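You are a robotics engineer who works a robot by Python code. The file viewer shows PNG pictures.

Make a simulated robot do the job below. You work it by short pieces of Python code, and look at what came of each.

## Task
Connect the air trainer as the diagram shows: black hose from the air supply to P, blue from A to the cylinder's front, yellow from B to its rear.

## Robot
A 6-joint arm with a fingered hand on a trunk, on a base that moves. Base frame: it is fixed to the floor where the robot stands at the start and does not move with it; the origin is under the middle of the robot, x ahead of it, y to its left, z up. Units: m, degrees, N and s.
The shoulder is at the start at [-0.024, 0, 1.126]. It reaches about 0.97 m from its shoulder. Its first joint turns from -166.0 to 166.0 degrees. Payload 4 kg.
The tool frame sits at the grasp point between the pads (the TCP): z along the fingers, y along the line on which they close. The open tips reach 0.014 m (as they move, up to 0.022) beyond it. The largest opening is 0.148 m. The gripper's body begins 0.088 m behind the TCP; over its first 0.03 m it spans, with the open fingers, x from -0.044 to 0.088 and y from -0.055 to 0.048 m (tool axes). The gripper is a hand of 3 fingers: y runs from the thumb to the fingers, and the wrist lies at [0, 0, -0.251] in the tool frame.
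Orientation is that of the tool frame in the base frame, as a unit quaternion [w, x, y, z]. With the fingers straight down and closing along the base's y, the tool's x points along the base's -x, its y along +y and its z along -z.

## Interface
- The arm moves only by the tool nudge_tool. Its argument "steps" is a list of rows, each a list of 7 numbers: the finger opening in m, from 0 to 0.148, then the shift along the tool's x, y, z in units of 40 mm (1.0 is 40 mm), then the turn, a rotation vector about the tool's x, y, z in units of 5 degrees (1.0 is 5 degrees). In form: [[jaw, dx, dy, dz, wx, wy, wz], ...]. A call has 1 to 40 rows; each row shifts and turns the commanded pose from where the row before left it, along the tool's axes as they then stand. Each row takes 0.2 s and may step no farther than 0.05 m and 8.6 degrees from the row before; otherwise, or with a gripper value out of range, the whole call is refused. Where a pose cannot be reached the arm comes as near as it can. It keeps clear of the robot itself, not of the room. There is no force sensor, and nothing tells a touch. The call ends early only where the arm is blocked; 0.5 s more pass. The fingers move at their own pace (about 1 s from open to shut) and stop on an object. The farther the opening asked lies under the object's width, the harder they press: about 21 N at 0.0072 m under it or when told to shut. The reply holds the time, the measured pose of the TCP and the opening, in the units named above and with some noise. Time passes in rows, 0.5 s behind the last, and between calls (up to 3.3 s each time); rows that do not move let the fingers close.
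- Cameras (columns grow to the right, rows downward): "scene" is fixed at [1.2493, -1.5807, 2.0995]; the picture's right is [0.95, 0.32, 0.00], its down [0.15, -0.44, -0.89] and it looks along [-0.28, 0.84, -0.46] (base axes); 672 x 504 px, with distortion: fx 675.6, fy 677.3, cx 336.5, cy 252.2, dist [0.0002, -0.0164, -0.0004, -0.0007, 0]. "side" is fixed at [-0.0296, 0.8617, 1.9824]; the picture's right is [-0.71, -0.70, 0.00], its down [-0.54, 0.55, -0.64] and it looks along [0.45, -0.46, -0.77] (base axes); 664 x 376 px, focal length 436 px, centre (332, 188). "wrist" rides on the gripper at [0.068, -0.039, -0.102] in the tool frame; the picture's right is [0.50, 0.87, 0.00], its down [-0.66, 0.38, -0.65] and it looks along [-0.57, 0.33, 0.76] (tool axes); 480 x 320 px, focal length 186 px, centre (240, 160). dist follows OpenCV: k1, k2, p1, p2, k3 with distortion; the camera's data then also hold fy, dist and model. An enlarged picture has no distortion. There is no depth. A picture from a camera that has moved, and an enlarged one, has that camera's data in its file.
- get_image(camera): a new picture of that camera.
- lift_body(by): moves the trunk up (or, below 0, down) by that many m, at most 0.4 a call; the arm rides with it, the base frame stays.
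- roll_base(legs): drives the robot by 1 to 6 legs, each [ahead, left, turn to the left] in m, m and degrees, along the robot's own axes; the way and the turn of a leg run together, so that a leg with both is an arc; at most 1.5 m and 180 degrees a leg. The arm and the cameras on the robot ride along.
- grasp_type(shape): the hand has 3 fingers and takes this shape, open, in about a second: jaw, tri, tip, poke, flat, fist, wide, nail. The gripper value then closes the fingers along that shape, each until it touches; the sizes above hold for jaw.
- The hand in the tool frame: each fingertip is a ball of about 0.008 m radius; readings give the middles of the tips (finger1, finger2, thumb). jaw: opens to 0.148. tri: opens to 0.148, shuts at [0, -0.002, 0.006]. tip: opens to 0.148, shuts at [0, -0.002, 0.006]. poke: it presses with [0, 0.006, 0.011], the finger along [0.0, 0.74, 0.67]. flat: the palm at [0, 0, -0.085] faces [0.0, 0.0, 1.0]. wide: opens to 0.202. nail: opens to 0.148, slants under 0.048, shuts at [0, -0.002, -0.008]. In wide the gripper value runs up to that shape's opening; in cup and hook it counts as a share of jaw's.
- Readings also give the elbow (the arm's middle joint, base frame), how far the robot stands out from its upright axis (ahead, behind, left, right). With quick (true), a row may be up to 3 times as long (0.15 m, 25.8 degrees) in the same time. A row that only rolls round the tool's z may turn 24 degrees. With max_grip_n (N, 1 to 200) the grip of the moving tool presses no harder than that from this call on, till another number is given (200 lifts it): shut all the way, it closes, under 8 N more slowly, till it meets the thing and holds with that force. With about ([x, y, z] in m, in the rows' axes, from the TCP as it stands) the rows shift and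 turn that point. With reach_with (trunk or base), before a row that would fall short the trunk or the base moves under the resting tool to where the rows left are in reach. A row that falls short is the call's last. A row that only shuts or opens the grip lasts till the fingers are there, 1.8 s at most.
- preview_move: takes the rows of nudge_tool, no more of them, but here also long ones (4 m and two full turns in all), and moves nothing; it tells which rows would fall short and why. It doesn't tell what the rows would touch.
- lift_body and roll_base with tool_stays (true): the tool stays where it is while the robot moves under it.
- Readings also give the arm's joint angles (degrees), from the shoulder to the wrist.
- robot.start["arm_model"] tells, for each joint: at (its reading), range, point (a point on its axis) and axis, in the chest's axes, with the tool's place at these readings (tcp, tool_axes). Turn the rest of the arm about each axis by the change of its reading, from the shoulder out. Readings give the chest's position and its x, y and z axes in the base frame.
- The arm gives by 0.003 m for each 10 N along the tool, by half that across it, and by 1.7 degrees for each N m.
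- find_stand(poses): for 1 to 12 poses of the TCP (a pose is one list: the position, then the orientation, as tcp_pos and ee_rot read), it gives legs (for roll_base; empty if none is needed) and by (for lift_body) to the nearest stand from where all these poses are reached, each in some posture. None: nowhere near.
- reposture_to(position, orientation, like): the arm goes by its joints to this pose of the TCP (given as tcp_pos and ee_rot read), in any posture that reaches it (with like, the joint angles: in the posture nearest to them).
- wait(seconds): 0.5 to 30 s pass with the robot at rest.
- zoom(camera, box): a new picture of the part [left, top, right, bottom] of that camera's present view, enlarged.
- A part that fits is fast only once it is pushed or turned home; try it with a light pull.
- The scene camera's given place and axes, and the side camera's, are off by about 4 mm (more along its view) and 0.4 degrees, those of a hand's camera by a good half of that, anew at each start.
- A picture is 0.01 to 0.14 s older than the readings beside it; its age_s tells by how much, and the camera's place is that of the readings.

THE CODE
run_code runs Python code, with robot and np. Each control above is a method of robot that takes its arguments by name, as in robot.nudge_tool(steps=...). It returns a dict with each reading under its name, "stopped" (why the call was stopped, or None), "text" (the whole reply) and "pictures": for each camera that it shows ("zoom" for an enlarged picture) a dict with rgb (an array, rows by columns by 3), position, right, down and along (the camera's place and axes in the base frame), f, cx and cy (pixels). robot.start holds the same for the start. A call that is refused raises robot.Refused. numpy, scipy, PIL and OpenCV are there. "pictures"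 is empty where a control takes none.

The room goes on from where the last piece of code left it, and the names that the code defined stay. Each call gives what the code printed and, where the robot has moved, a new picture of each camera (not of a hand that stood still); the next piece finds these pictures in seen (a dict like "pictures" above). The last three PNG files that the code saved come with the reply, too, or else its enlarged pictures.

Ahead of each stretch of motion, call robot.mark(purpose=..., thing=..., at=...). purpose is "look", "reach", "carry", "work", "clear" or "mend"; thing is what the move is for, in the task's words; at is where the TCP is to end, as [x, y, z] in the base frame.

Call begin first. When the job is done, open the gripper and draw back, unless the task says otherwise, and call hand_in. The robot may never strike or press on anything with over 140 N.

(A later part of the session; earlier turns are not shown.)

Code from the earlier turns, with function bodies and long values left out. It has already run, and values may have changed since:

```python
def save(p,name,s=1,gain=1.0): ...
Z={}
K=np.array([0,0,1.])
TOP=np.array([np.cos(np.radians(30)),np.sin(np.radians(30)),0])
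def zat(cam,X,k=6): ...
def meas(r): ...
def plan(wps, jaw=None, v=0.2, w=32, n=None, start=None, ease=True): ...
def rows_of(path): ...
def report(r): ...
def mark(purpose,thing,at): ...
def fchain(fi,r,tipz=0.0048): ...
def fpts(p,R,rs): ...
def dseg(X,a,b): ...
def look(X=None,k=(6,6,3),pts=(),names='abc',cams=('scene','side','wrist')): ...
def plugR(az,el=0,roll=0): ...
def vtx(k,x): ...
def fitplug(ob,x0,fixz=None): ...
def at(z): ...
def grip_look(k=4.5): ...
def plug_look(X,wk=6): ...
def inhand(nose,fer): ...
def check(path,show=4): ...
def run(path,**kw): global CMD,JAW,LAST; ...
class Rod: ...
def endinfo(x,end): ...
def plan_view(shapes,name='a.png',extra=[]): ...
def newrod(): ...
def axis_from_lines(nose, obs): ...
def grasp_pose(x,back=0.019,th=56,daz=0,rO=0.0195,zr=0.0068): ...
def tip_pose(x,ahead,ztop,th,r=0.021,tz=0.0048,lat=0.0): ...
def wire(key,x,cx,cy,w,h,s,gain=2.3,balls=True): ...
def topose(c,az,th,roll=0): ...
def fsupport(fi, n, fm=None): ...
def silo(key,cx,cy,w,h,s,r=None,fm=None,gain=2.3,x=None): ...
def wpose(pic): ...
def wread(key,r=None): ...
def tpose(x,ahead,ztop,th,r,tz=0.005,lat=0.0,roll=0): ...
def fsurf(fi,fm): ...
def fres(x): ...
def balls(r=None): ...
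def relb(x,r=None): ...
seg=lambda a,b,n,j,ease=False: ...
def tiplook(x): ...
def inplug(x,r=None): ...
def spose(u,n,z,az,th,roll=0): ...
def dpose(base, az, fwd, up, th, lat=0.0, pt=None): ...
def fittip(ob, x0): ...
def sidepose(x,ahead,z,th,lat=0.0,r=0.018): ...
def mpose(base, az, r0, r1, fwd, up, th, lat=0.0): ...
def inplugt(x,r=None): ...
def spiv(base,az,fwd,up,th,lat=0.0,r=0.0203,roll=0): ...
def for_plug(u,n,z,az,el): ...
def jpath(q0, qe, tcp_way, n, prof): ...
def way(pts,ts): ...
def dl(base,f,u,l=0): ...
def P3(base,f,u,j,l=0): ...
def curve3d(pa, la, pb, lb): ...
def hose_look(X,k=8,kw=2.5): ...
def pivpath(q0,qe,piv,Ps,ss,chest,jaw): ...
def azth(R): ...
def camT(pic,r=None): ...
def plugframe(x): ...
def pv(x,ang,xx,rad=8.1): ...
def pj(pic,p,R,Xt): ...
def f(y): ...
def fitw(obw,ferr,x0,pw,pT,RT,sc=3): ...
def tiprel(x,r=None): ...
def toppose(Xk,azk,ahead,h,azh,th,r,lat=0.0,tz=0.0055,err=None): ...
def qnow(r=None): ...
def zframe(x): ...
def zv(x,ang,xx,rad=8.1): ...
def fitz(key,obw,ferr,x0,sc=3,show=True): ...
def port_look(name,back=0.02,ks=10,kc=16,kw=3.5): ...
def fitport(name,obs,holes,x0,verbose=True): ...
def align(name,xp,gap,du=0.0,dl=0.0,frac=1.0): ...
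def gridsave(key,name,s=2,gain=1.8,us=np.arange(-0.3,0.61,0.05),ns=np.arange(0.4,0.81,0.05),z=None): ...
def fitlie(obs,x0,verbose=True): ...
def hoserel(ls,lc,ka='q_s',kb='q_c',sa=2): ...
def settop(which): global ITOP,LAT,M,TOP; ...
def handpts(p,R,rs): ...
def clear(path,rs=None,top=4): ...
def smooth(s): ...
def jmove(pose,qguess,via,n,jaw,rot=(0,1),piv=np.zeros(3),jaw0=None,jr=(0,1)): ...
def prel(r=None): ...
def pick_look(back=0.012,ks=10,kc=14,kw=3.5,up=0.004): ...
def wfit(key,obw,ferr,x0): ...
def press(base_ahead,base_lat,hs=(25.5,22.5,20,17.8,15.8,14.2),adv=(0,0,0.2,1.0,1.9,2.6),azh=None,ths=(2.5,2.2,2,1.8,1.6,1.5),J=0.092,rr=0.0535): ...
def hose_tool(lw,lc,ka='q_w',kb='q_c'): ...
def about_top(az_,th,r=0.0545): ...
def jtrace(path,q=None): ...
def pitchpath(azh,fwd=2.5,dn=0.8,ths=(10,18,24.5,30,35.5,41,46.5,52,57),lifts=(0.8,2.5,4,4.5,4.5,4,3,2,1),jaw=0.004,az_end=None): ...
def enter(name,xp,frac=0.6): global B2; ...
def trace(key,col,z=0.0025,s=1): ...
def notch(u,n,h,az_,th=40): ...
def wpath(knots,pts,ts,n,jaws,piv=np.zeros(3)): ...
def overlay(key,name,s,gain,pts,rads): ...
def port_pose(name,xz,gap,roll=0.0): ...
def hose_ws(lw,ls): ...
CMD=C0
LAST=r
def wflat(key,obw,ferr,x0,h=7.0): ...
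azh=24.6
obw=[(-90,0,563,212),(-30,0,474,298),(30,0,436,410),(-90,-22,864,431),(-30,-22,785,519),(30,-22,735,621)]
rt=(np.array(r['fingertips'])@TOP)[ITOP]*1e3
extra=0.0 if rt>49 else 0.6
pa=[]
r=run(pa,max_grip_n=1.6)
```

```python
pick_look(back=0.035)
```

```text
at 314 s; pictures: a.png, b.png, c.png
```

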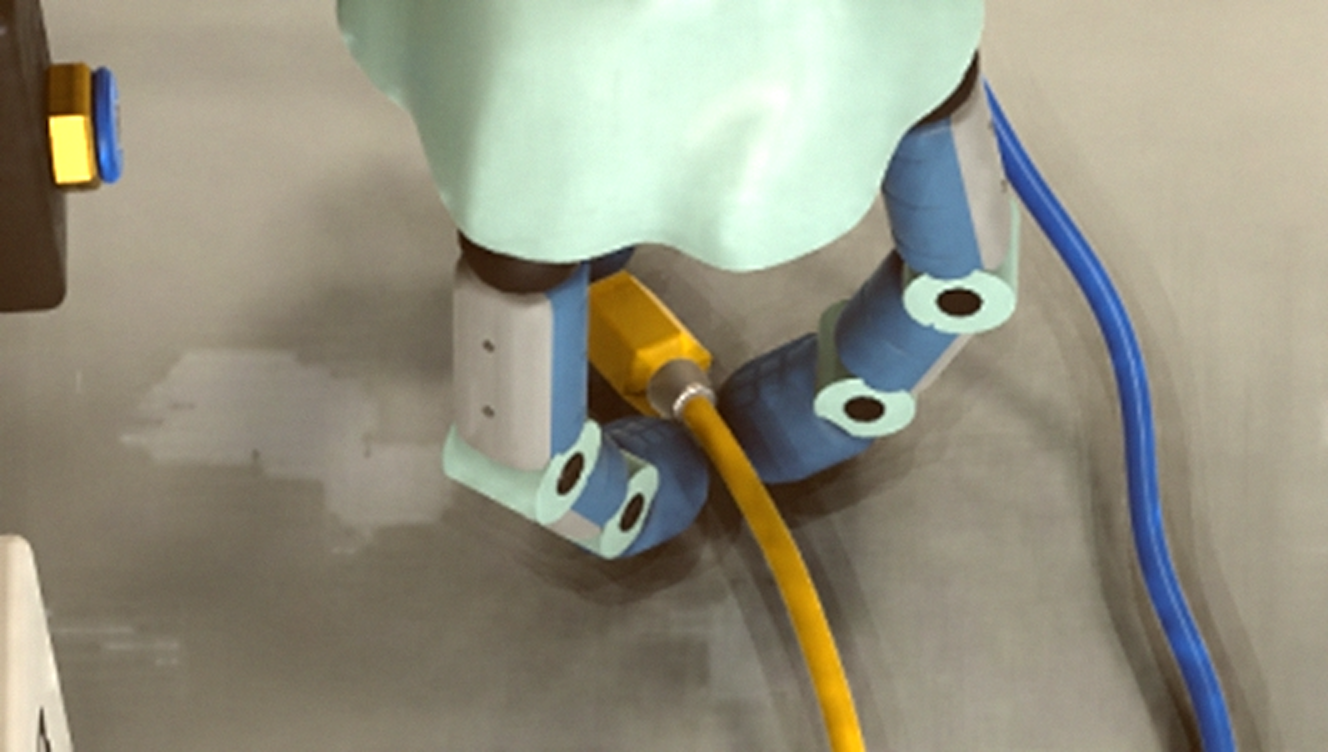

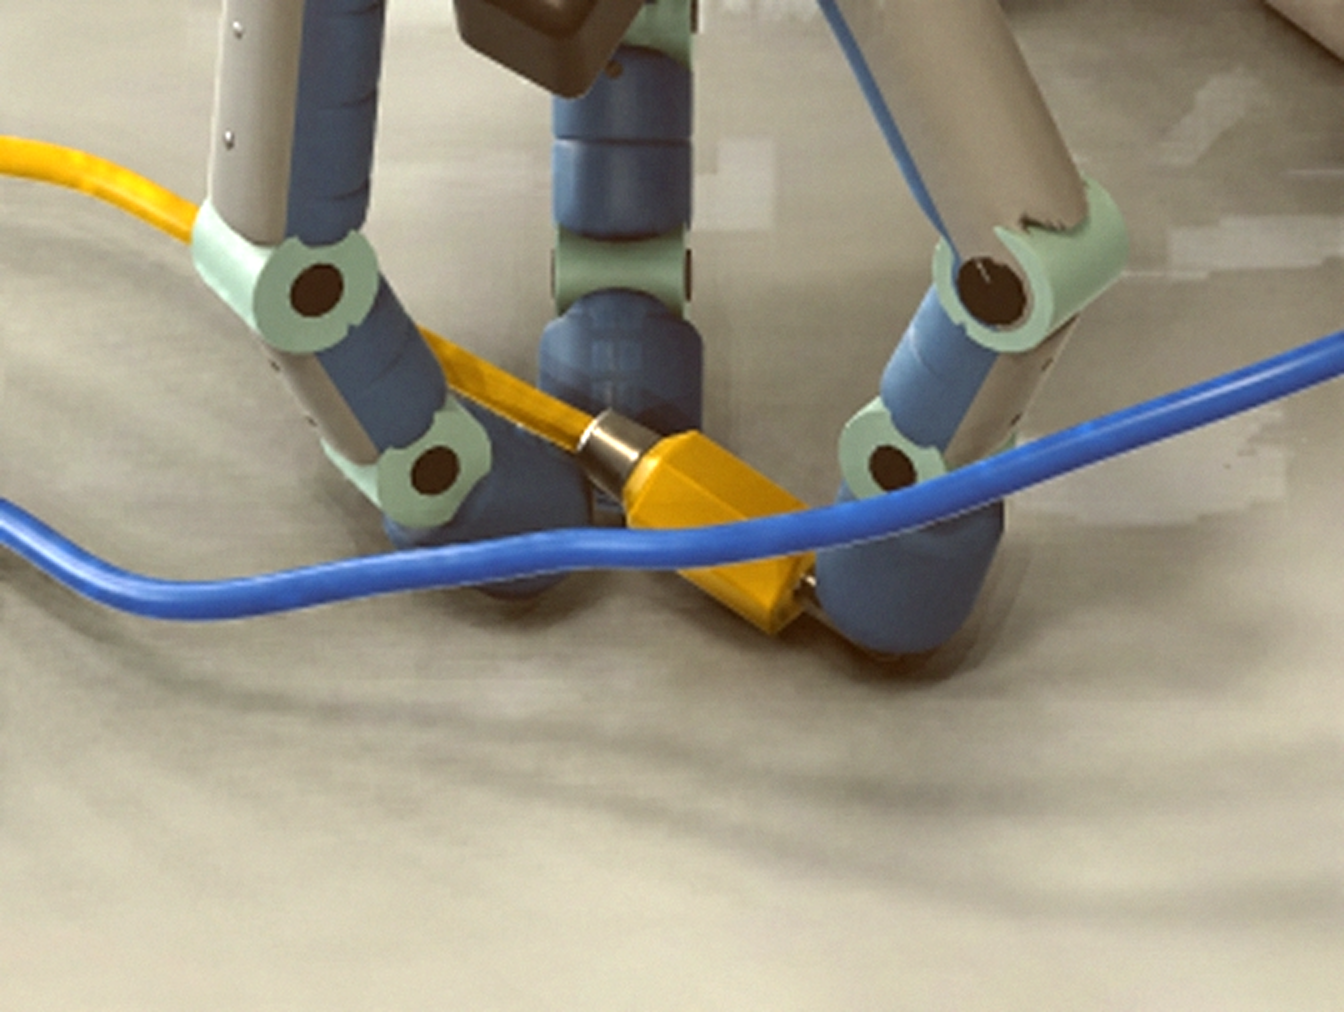

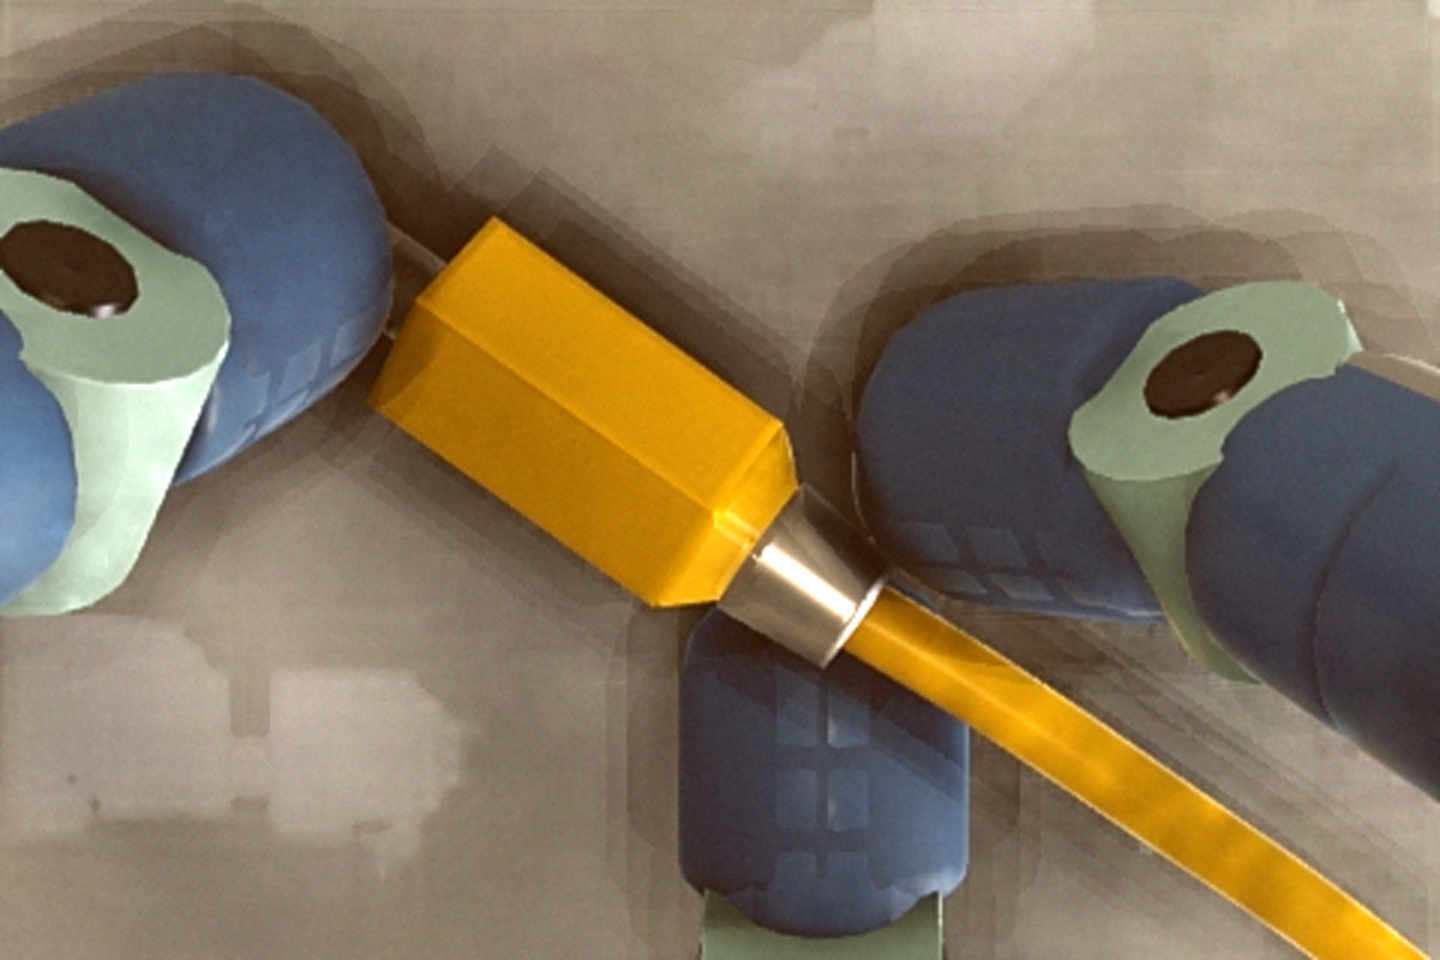

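```python
obw=[(-90,0,495,216),(-30,0,417,300),(30,0,370,401),(-90,-22,780,422),(-30,-22,714,513),(30,-22,651,605)]
X,az_,xw=wfit('q_w',obw,[(-33,857,617)],[28,0,12,20,0,0])
print(azth(CMD[1]))
pp=pitchpath(azh,fwd=0,dn=-0.8,ths=(8,15,22,29,36,43,49,54,57),lifts=(0.8,2.0,3.4,4.6,5.2,5.4,5.4,5.2,5.0))
```

```text
[28.3 -0.3 11.7 20.7 -0.4 -1.3] 1.18
hex front [0.2995 0.6911 0.8655] h 5.8 az 25.0 el -18.2 rel old [-14.1   0. ]
  tip rel plug [-34.2 -10.   -5.6]
  tip rel plug [-35.   10.4  -5.6]
  tip rel plug [7.8 0.1 9.1]
(np.float64(24.6), np.float64(2.3), np.float64(0.0))
at 314 s; pictures: none, as the robot has not moved
```

```python
pp=pitchpath(azh,fwd=0,dn=-0.8,ths=(7.5,14,20.5,27,33.5,40,46,52,57),lifts=(1.0,2.2,3.6,4.8,5.4,5.4,5.0,4.4,3.8))
Q=jtrace(pp); print(np.round(Q,0))
clear(pp,rs=[0.012,0.012,0.03],top=6)
print(robot.preview_move(steps=rows_of(pp))['text'][:600])
```

```text
end q [-17.3  46.3   0.  102.9 -83.4  59.  -27.9] max step [ 2.8  2.4  0.   2.9 13.3  5.5 14. ]
[[   4.   39.    0.   90.   -2.   42. -117.]
 [   2.   38.    0.   93.  -10.   38. -109.]
 [  -1.   37.    0.   96.  -23.   36.  -96.]
 [  -4.   37.    0.   98.  -36.   35.  -82.]
 [  -7.   37.    0.  100.  -49.   36.  -68.]
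 [  -9.   38.    0.  102.  -60.   39.  -56.]
 [ -12.   40.    0.  103.  -69.   44.  -46.]
 [ -14.   42.    0.  103.  -75.   49.  -38.]
 [ -16.   44.    0.  103.  -80.   54.  -32.]
 [ -17.   46.    0.  103.  -83.   59.  -28.]]
clear mm: [('table', 2, 0, 'fing'), ('bF5', 23, 0, 'fing'), ('disc', 28, 8, 'body'), ('cREAR', 38, 0, 'body'), ('bF4', 46, 0, 'fing'), ('cyl', 47, 0, 'body')]
every row is in reach
fingertips at the last pose, as now bent (base frame): [[0.636, 0.338, 0.873], [0.642, 0.357, 0.873], [0.663, 0.341, 0.91]]
at 314 s; pictures: scene, wrist, side
```

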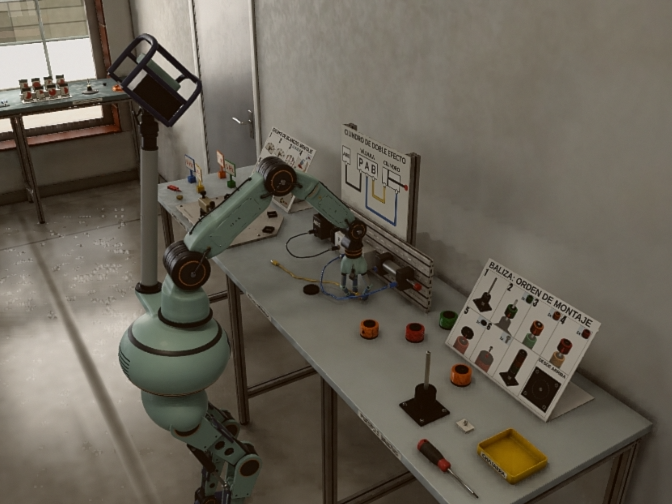

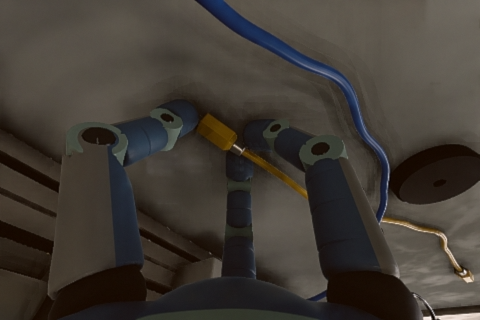

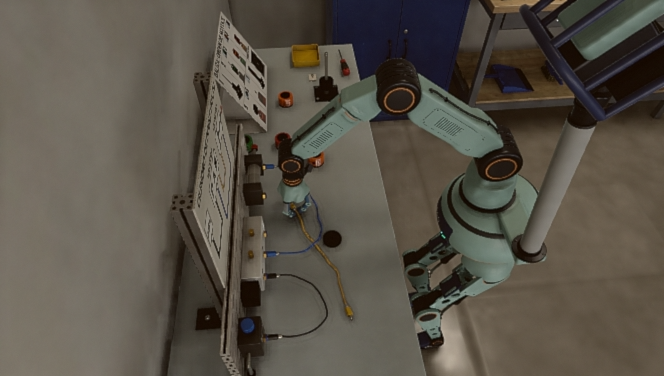

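```python
mark('reach','yellow hose plug',pp[-1][0])
r=run(pp,quick=True,max_grip_n=1.5); prel()
def ring_look(kw=3.5,ks=10,kc=14,ahead=0.015):
    pm,Rm=meas(LAST); X=pm+Rm@np.array([0,0,ahead])
    Z['q_s']=zat('side',X,ks); Z['q_c']=zat('scene',X,kc); Z['q_w']=zat('wrist',X,kw)
    save(Z['q_s'],'a.png',2,2.0); save(Z['q_c'],'b.png',2,2.2); save(Z['q_w'],'c.png',3,2.6)
ring_look()
```

```text
t 316.7 stopped None tcp [267.3397 679.2983 881.7   ] err mm [-0.0077  4.0229  1.8894] err deg [0.07 0.08 0.19]
 grip 0.0256 tips(top,lat,z) [[-4.3, 8.3, 6.4], [-5.0, -7.3, 6.3], [31.5, 0.1, 5.9]] q [-17.5, 46.3, 0.0, 102.6, -83.4, 59.0, -28.1]
tips rel plug (ahead,left,height): top [np.float64(-26.1), np.float64(2.9), np.float64(45.2)] others [[np.float64(-45.3), np.float64(-5.0), np.float64(14.9)], [np.float64(-45.6), np.float64(10.6), np.float64(14.4)]]
at 318 s; pictures: scene, wrist, side, a.png, b.png, c.png
```

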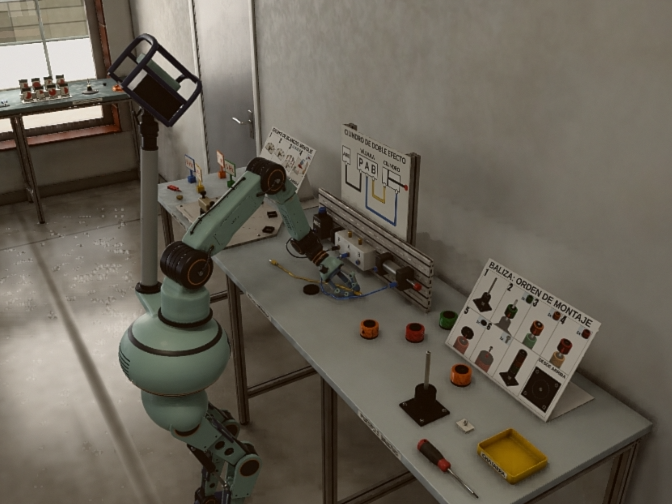

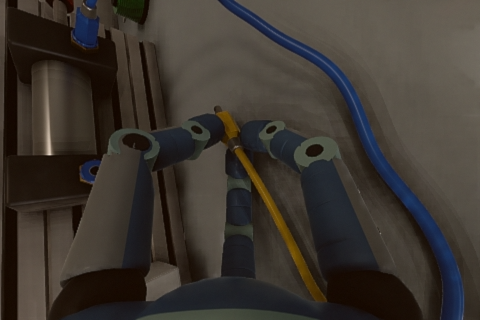

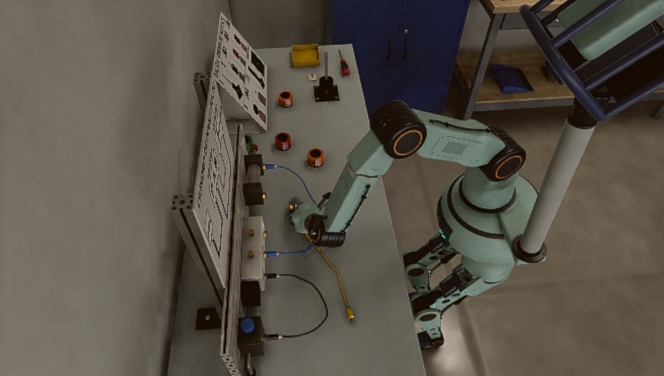

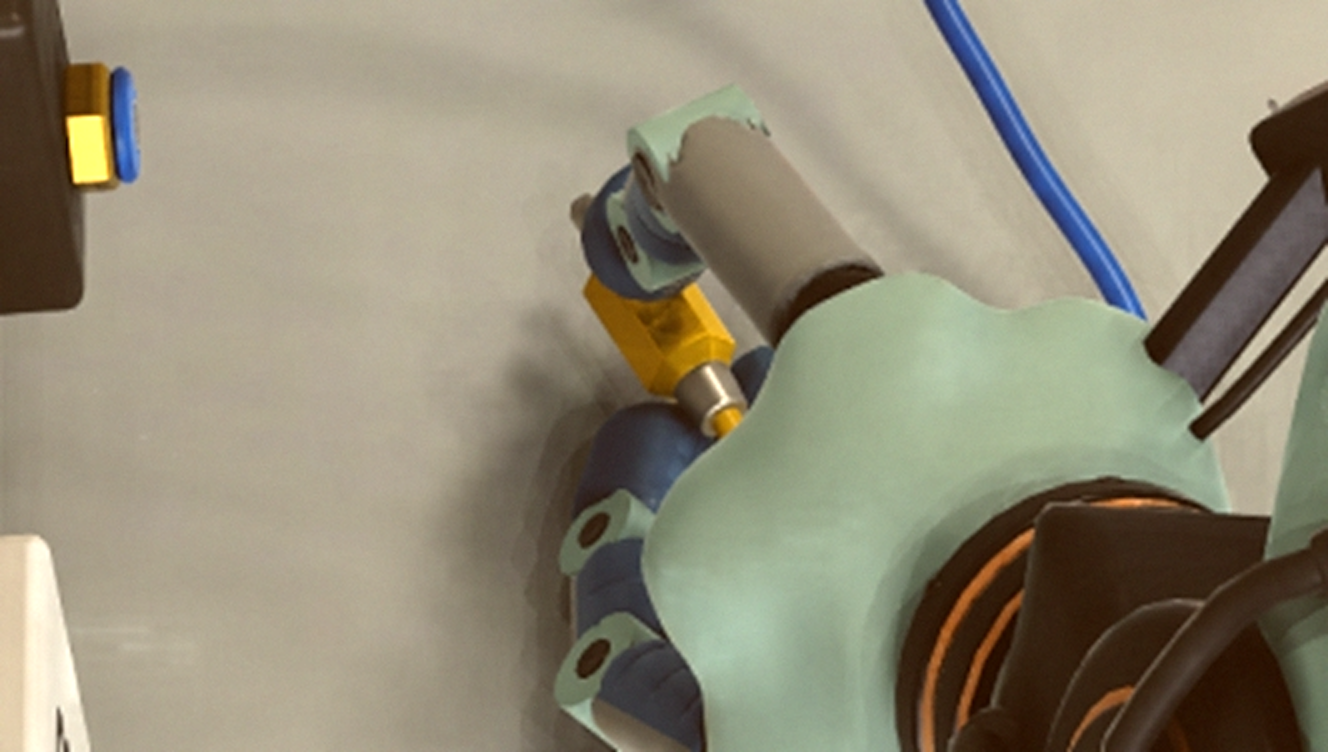

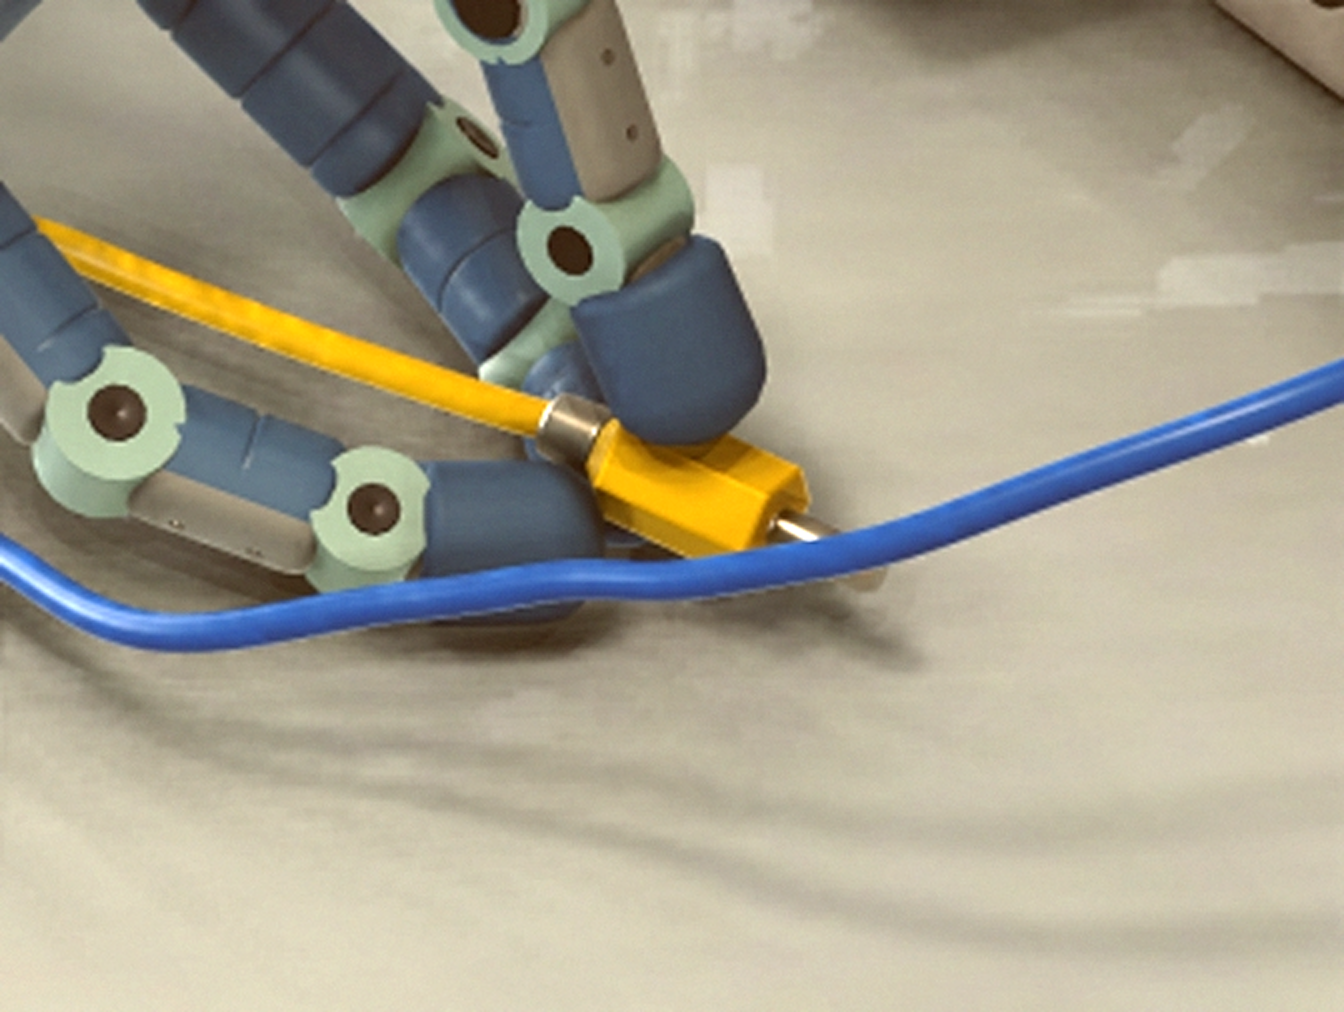

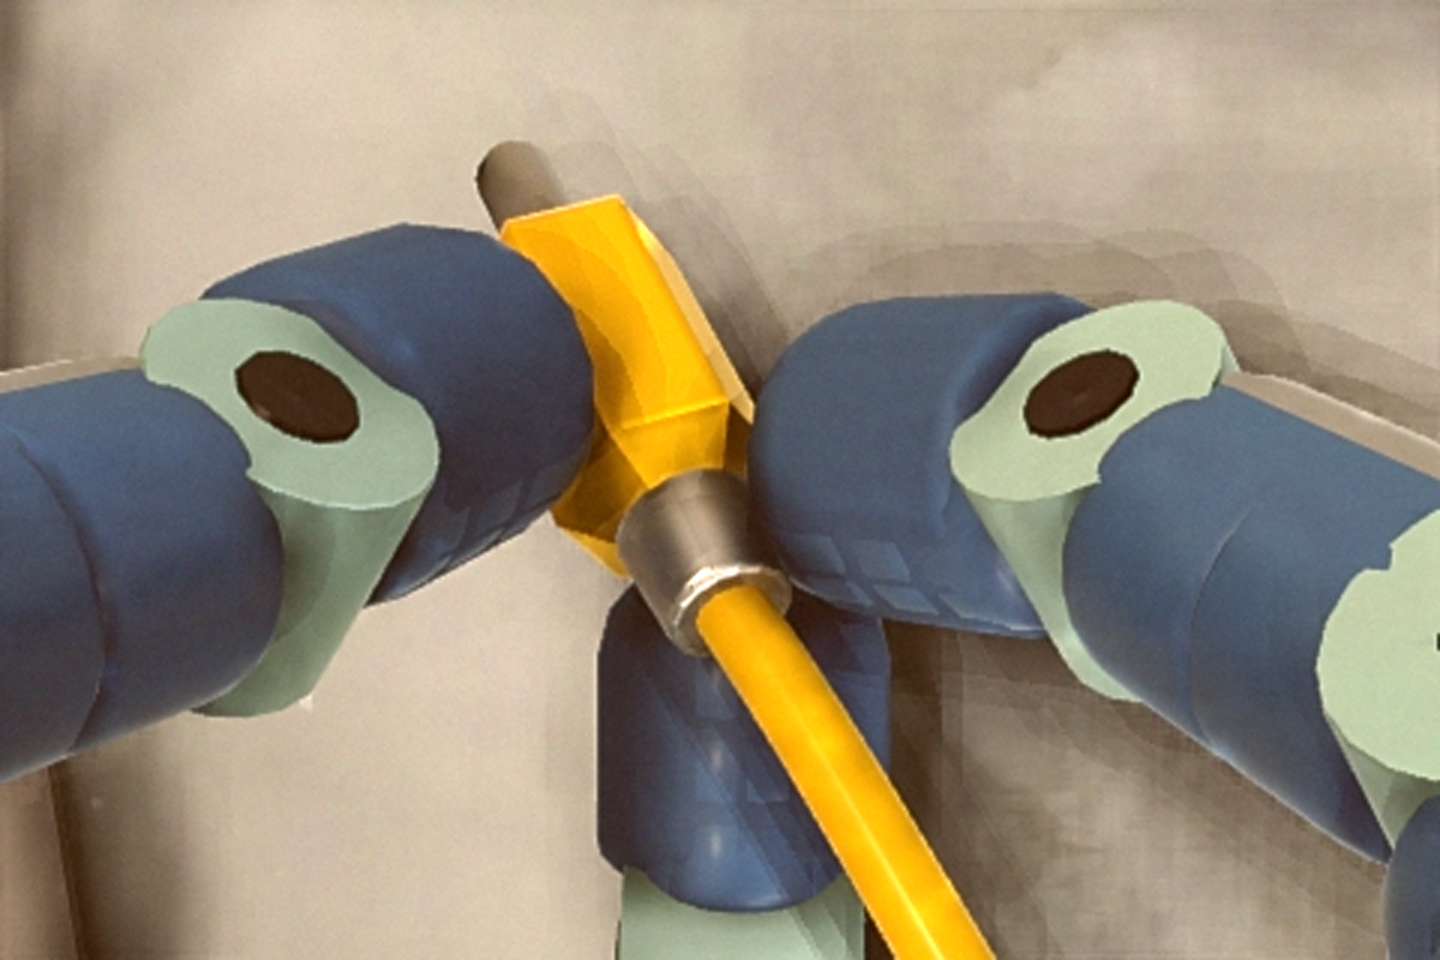

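```python
obw=[(-90,0,619,196),(-30,0,503,223),(-90,-22,727,400),(-30,-22,622,430),(30,-22,553,513)]
X,az_,xw=wfit('q_w',obw,[(-33,732,608)],[18,0,28,68,0,0])
```

```text
[15.5 -1.1 29.8 63.2 -0.3 -3.4] 3.52
hex front [0.2972 0.6943 0.8784] h 18.7 az 25.1 el -6.2 rel old [-14.8   4. ]
  tip rel plug [-29.8  -9.2  -7.2]
  tip rel plug [-30.2   6.4  -7.6]
  tip rel plug [-14.1  -1.4  25.1]
at 318 s; pictures: none, as the robot has not moved
```

```python
r=run([(CMD[0],CMD[1],0.004)]*3,max_grip_n=1.5); prel()
ring_look()
```

```text
t 318.5 stopped None tcp [267.4037 679.2215 881.6   ] err mm [0.0563 3.9461 1.7894] err deg [0.07 0.08 0.19]
 grip 0.0121 tips(top,lat,z) [[-4.3, 8.3, 6.4], [-5.0, -7.3, 6.3], [19.1, -0.3, 6.3]] q [-17.5, 46.3, 0.0, 102.6, -83.3, 59.0, -28.2]
tips rel plug (ahead,left,height): top [np.float64(-32.5), np.float64(3.3), np.float64(34.5)] others [[np.float64(-45.3), np.float64(-5.1), np.float64(14.8)], [np.float64(-45.6), np.float64(10.5), np.float64(14.3)]]
at 319 s; pictures: scene, wrist, side, a.png, b.png, c.png
```

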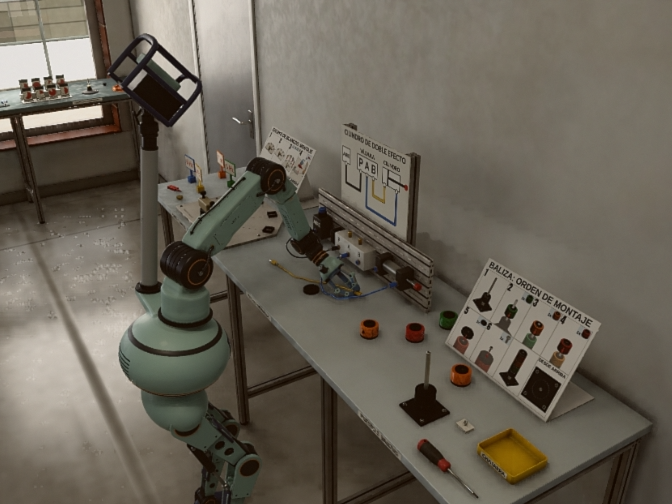

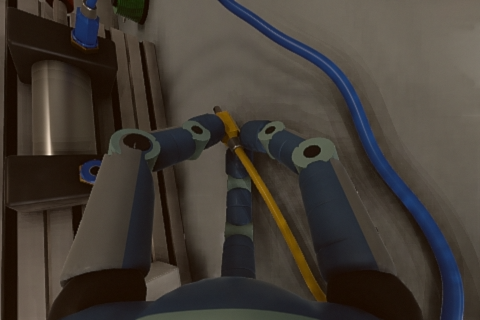

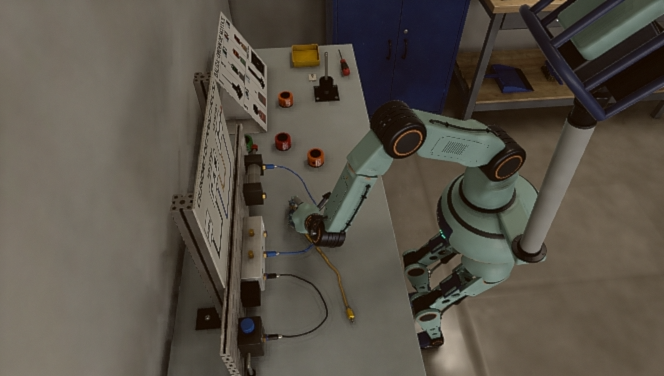

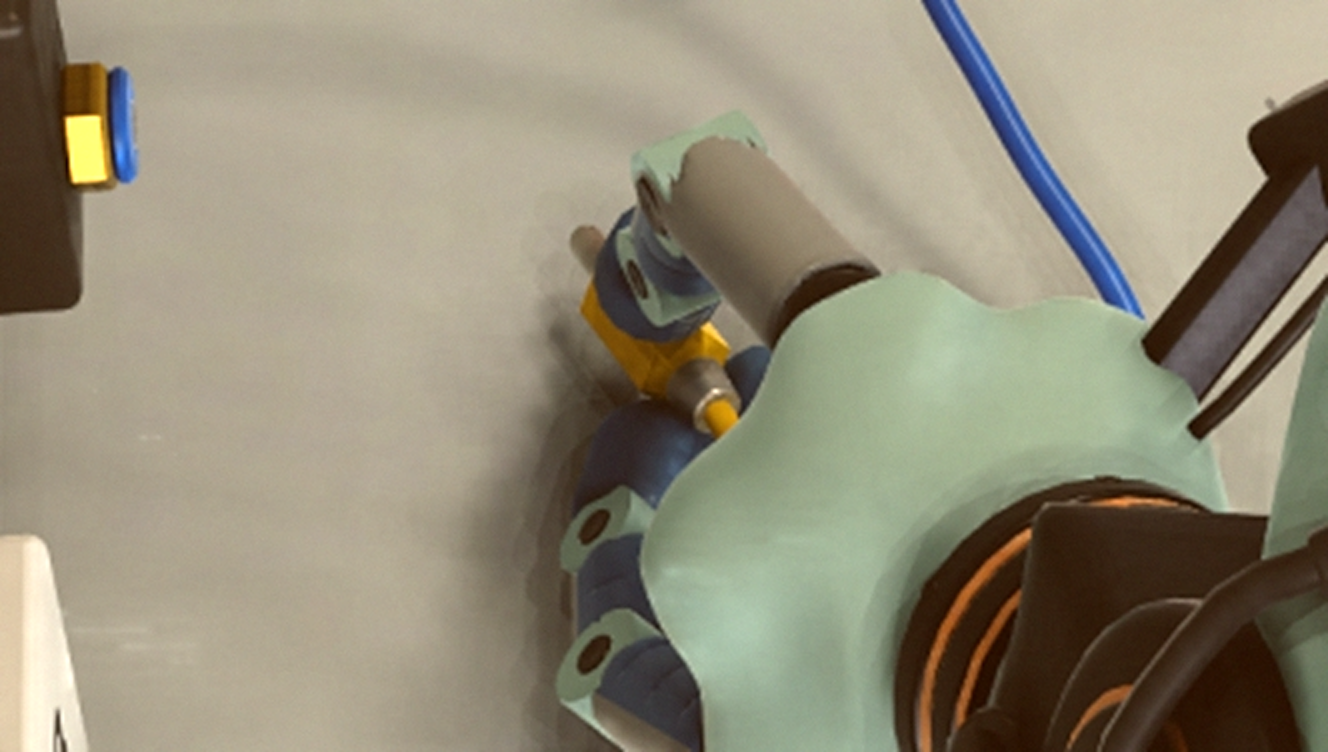

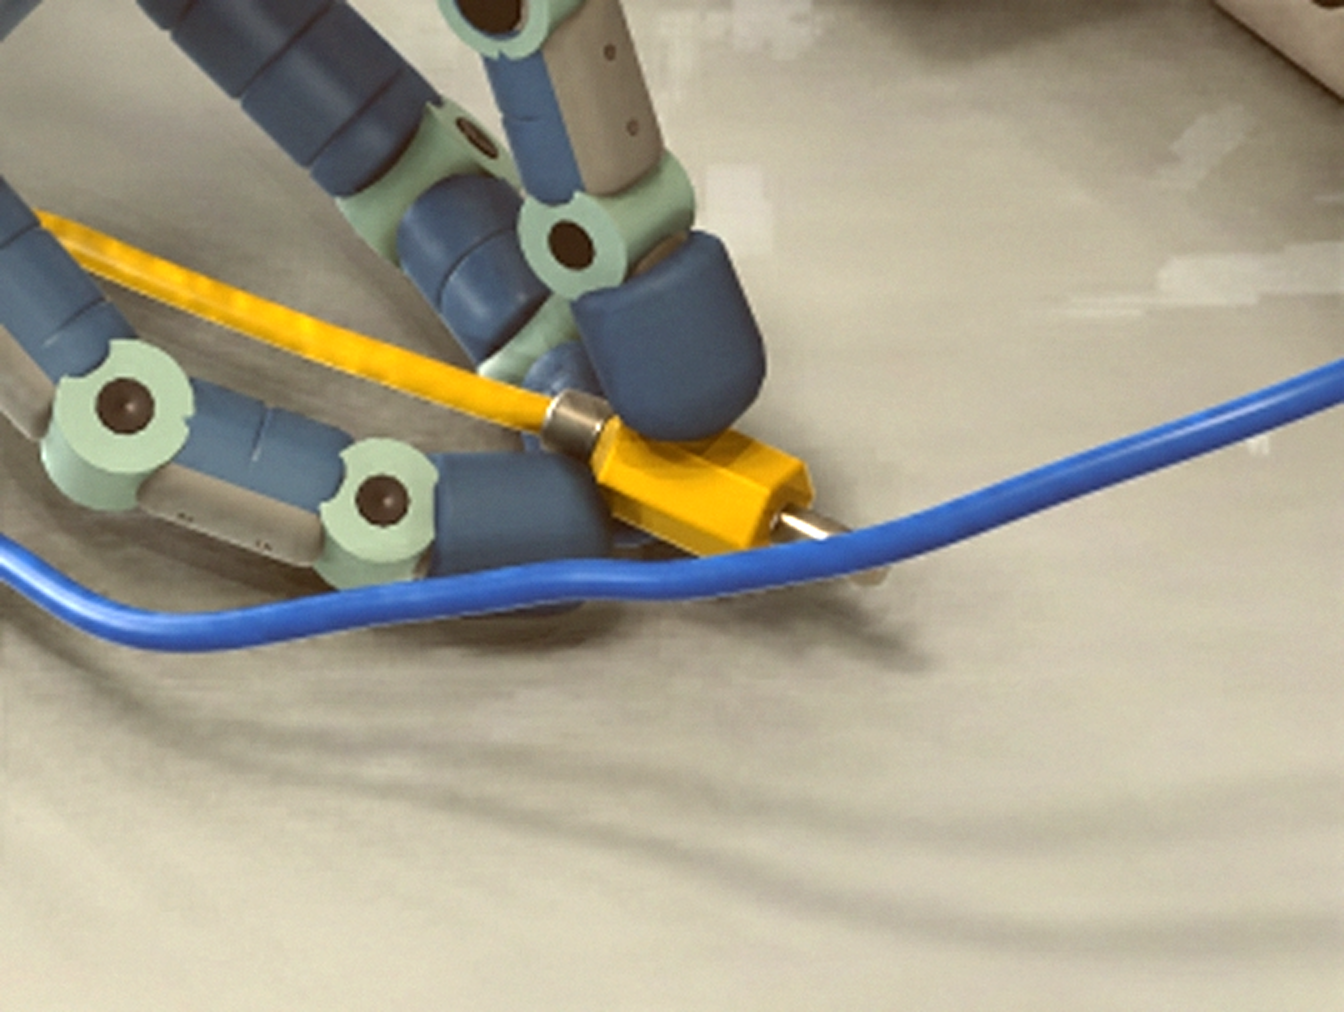

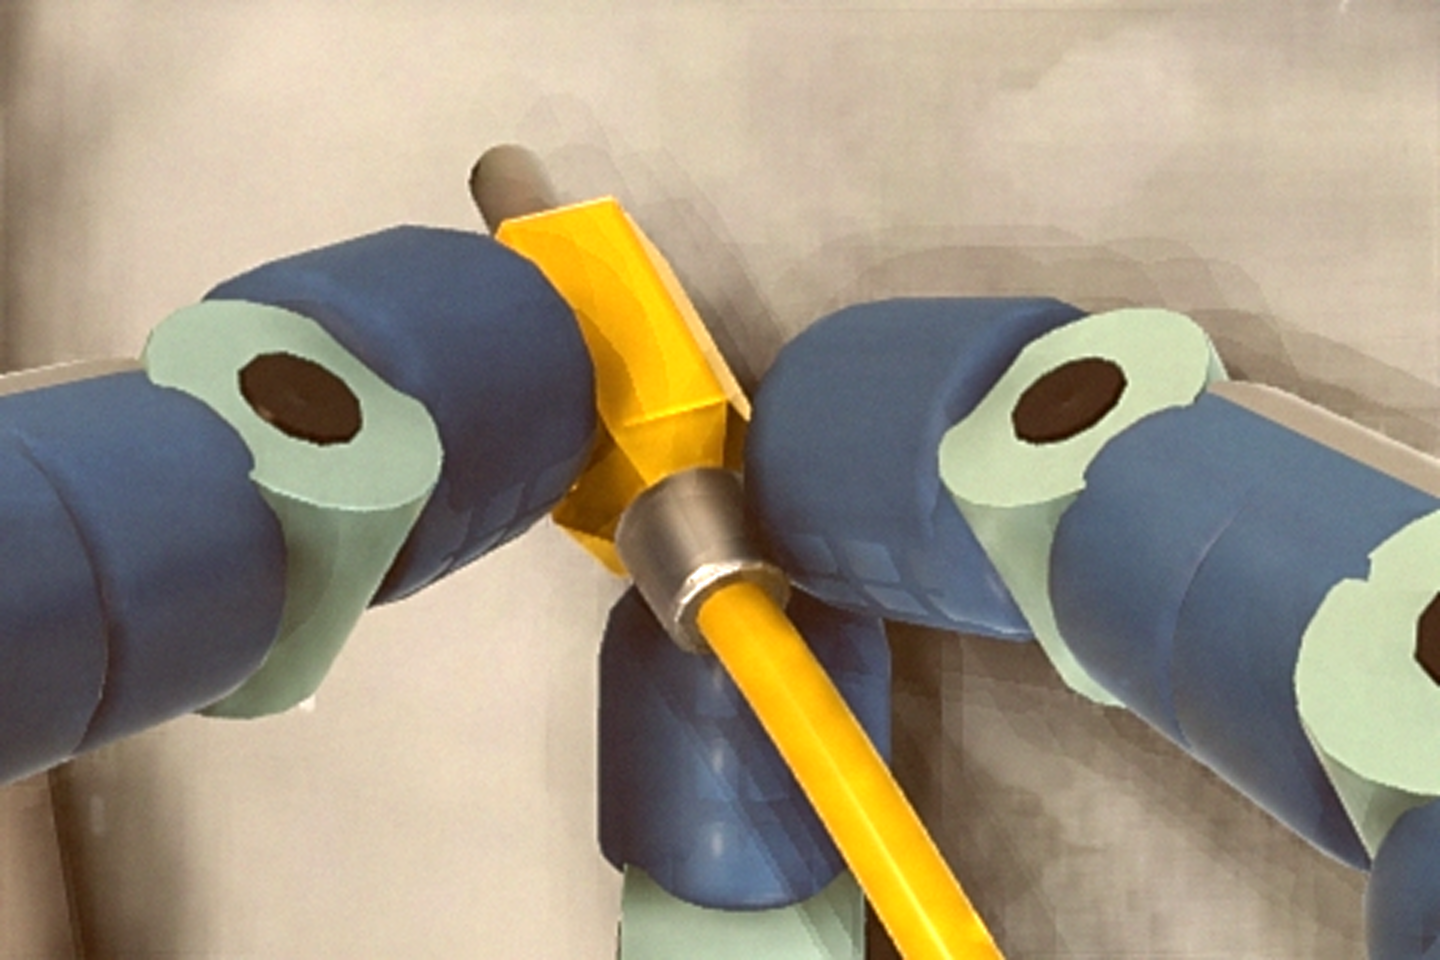

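```python
r=run([(CMD[0],CMD[1],0.0)]*3,max_grip_n=5); prel()
ring_look()
```

```text
t 319.6 stopped None tcp [267.4037 679.2215 881.6   ] err mm [0.0563 3.9461 1.7894] err deg [0.07 0.08 0.19]
 grip 0.0112 tips(top,lat,z) [[-2.2, 5.5, 5.2], [-2.5, -5.2, 4.8], [15.7, -0.7, 5.3]] q [-17.5, 46.3, 0.0, 102.6, -83.3, 59.0, -28.2]
tips rel plug (ahead,left,height): top [np.float64(-35.2), np.float64(3.7), np.float64(32.2)] others [[np.float64(-45.1), np.float64(-2.4), np.float64(17.2)], [np.float64(-45.5), np.float64(8.4), np.float64(17.2)]]
at 322 s; pictures: scene, wrist, side, a.png, b.png, c.png
```

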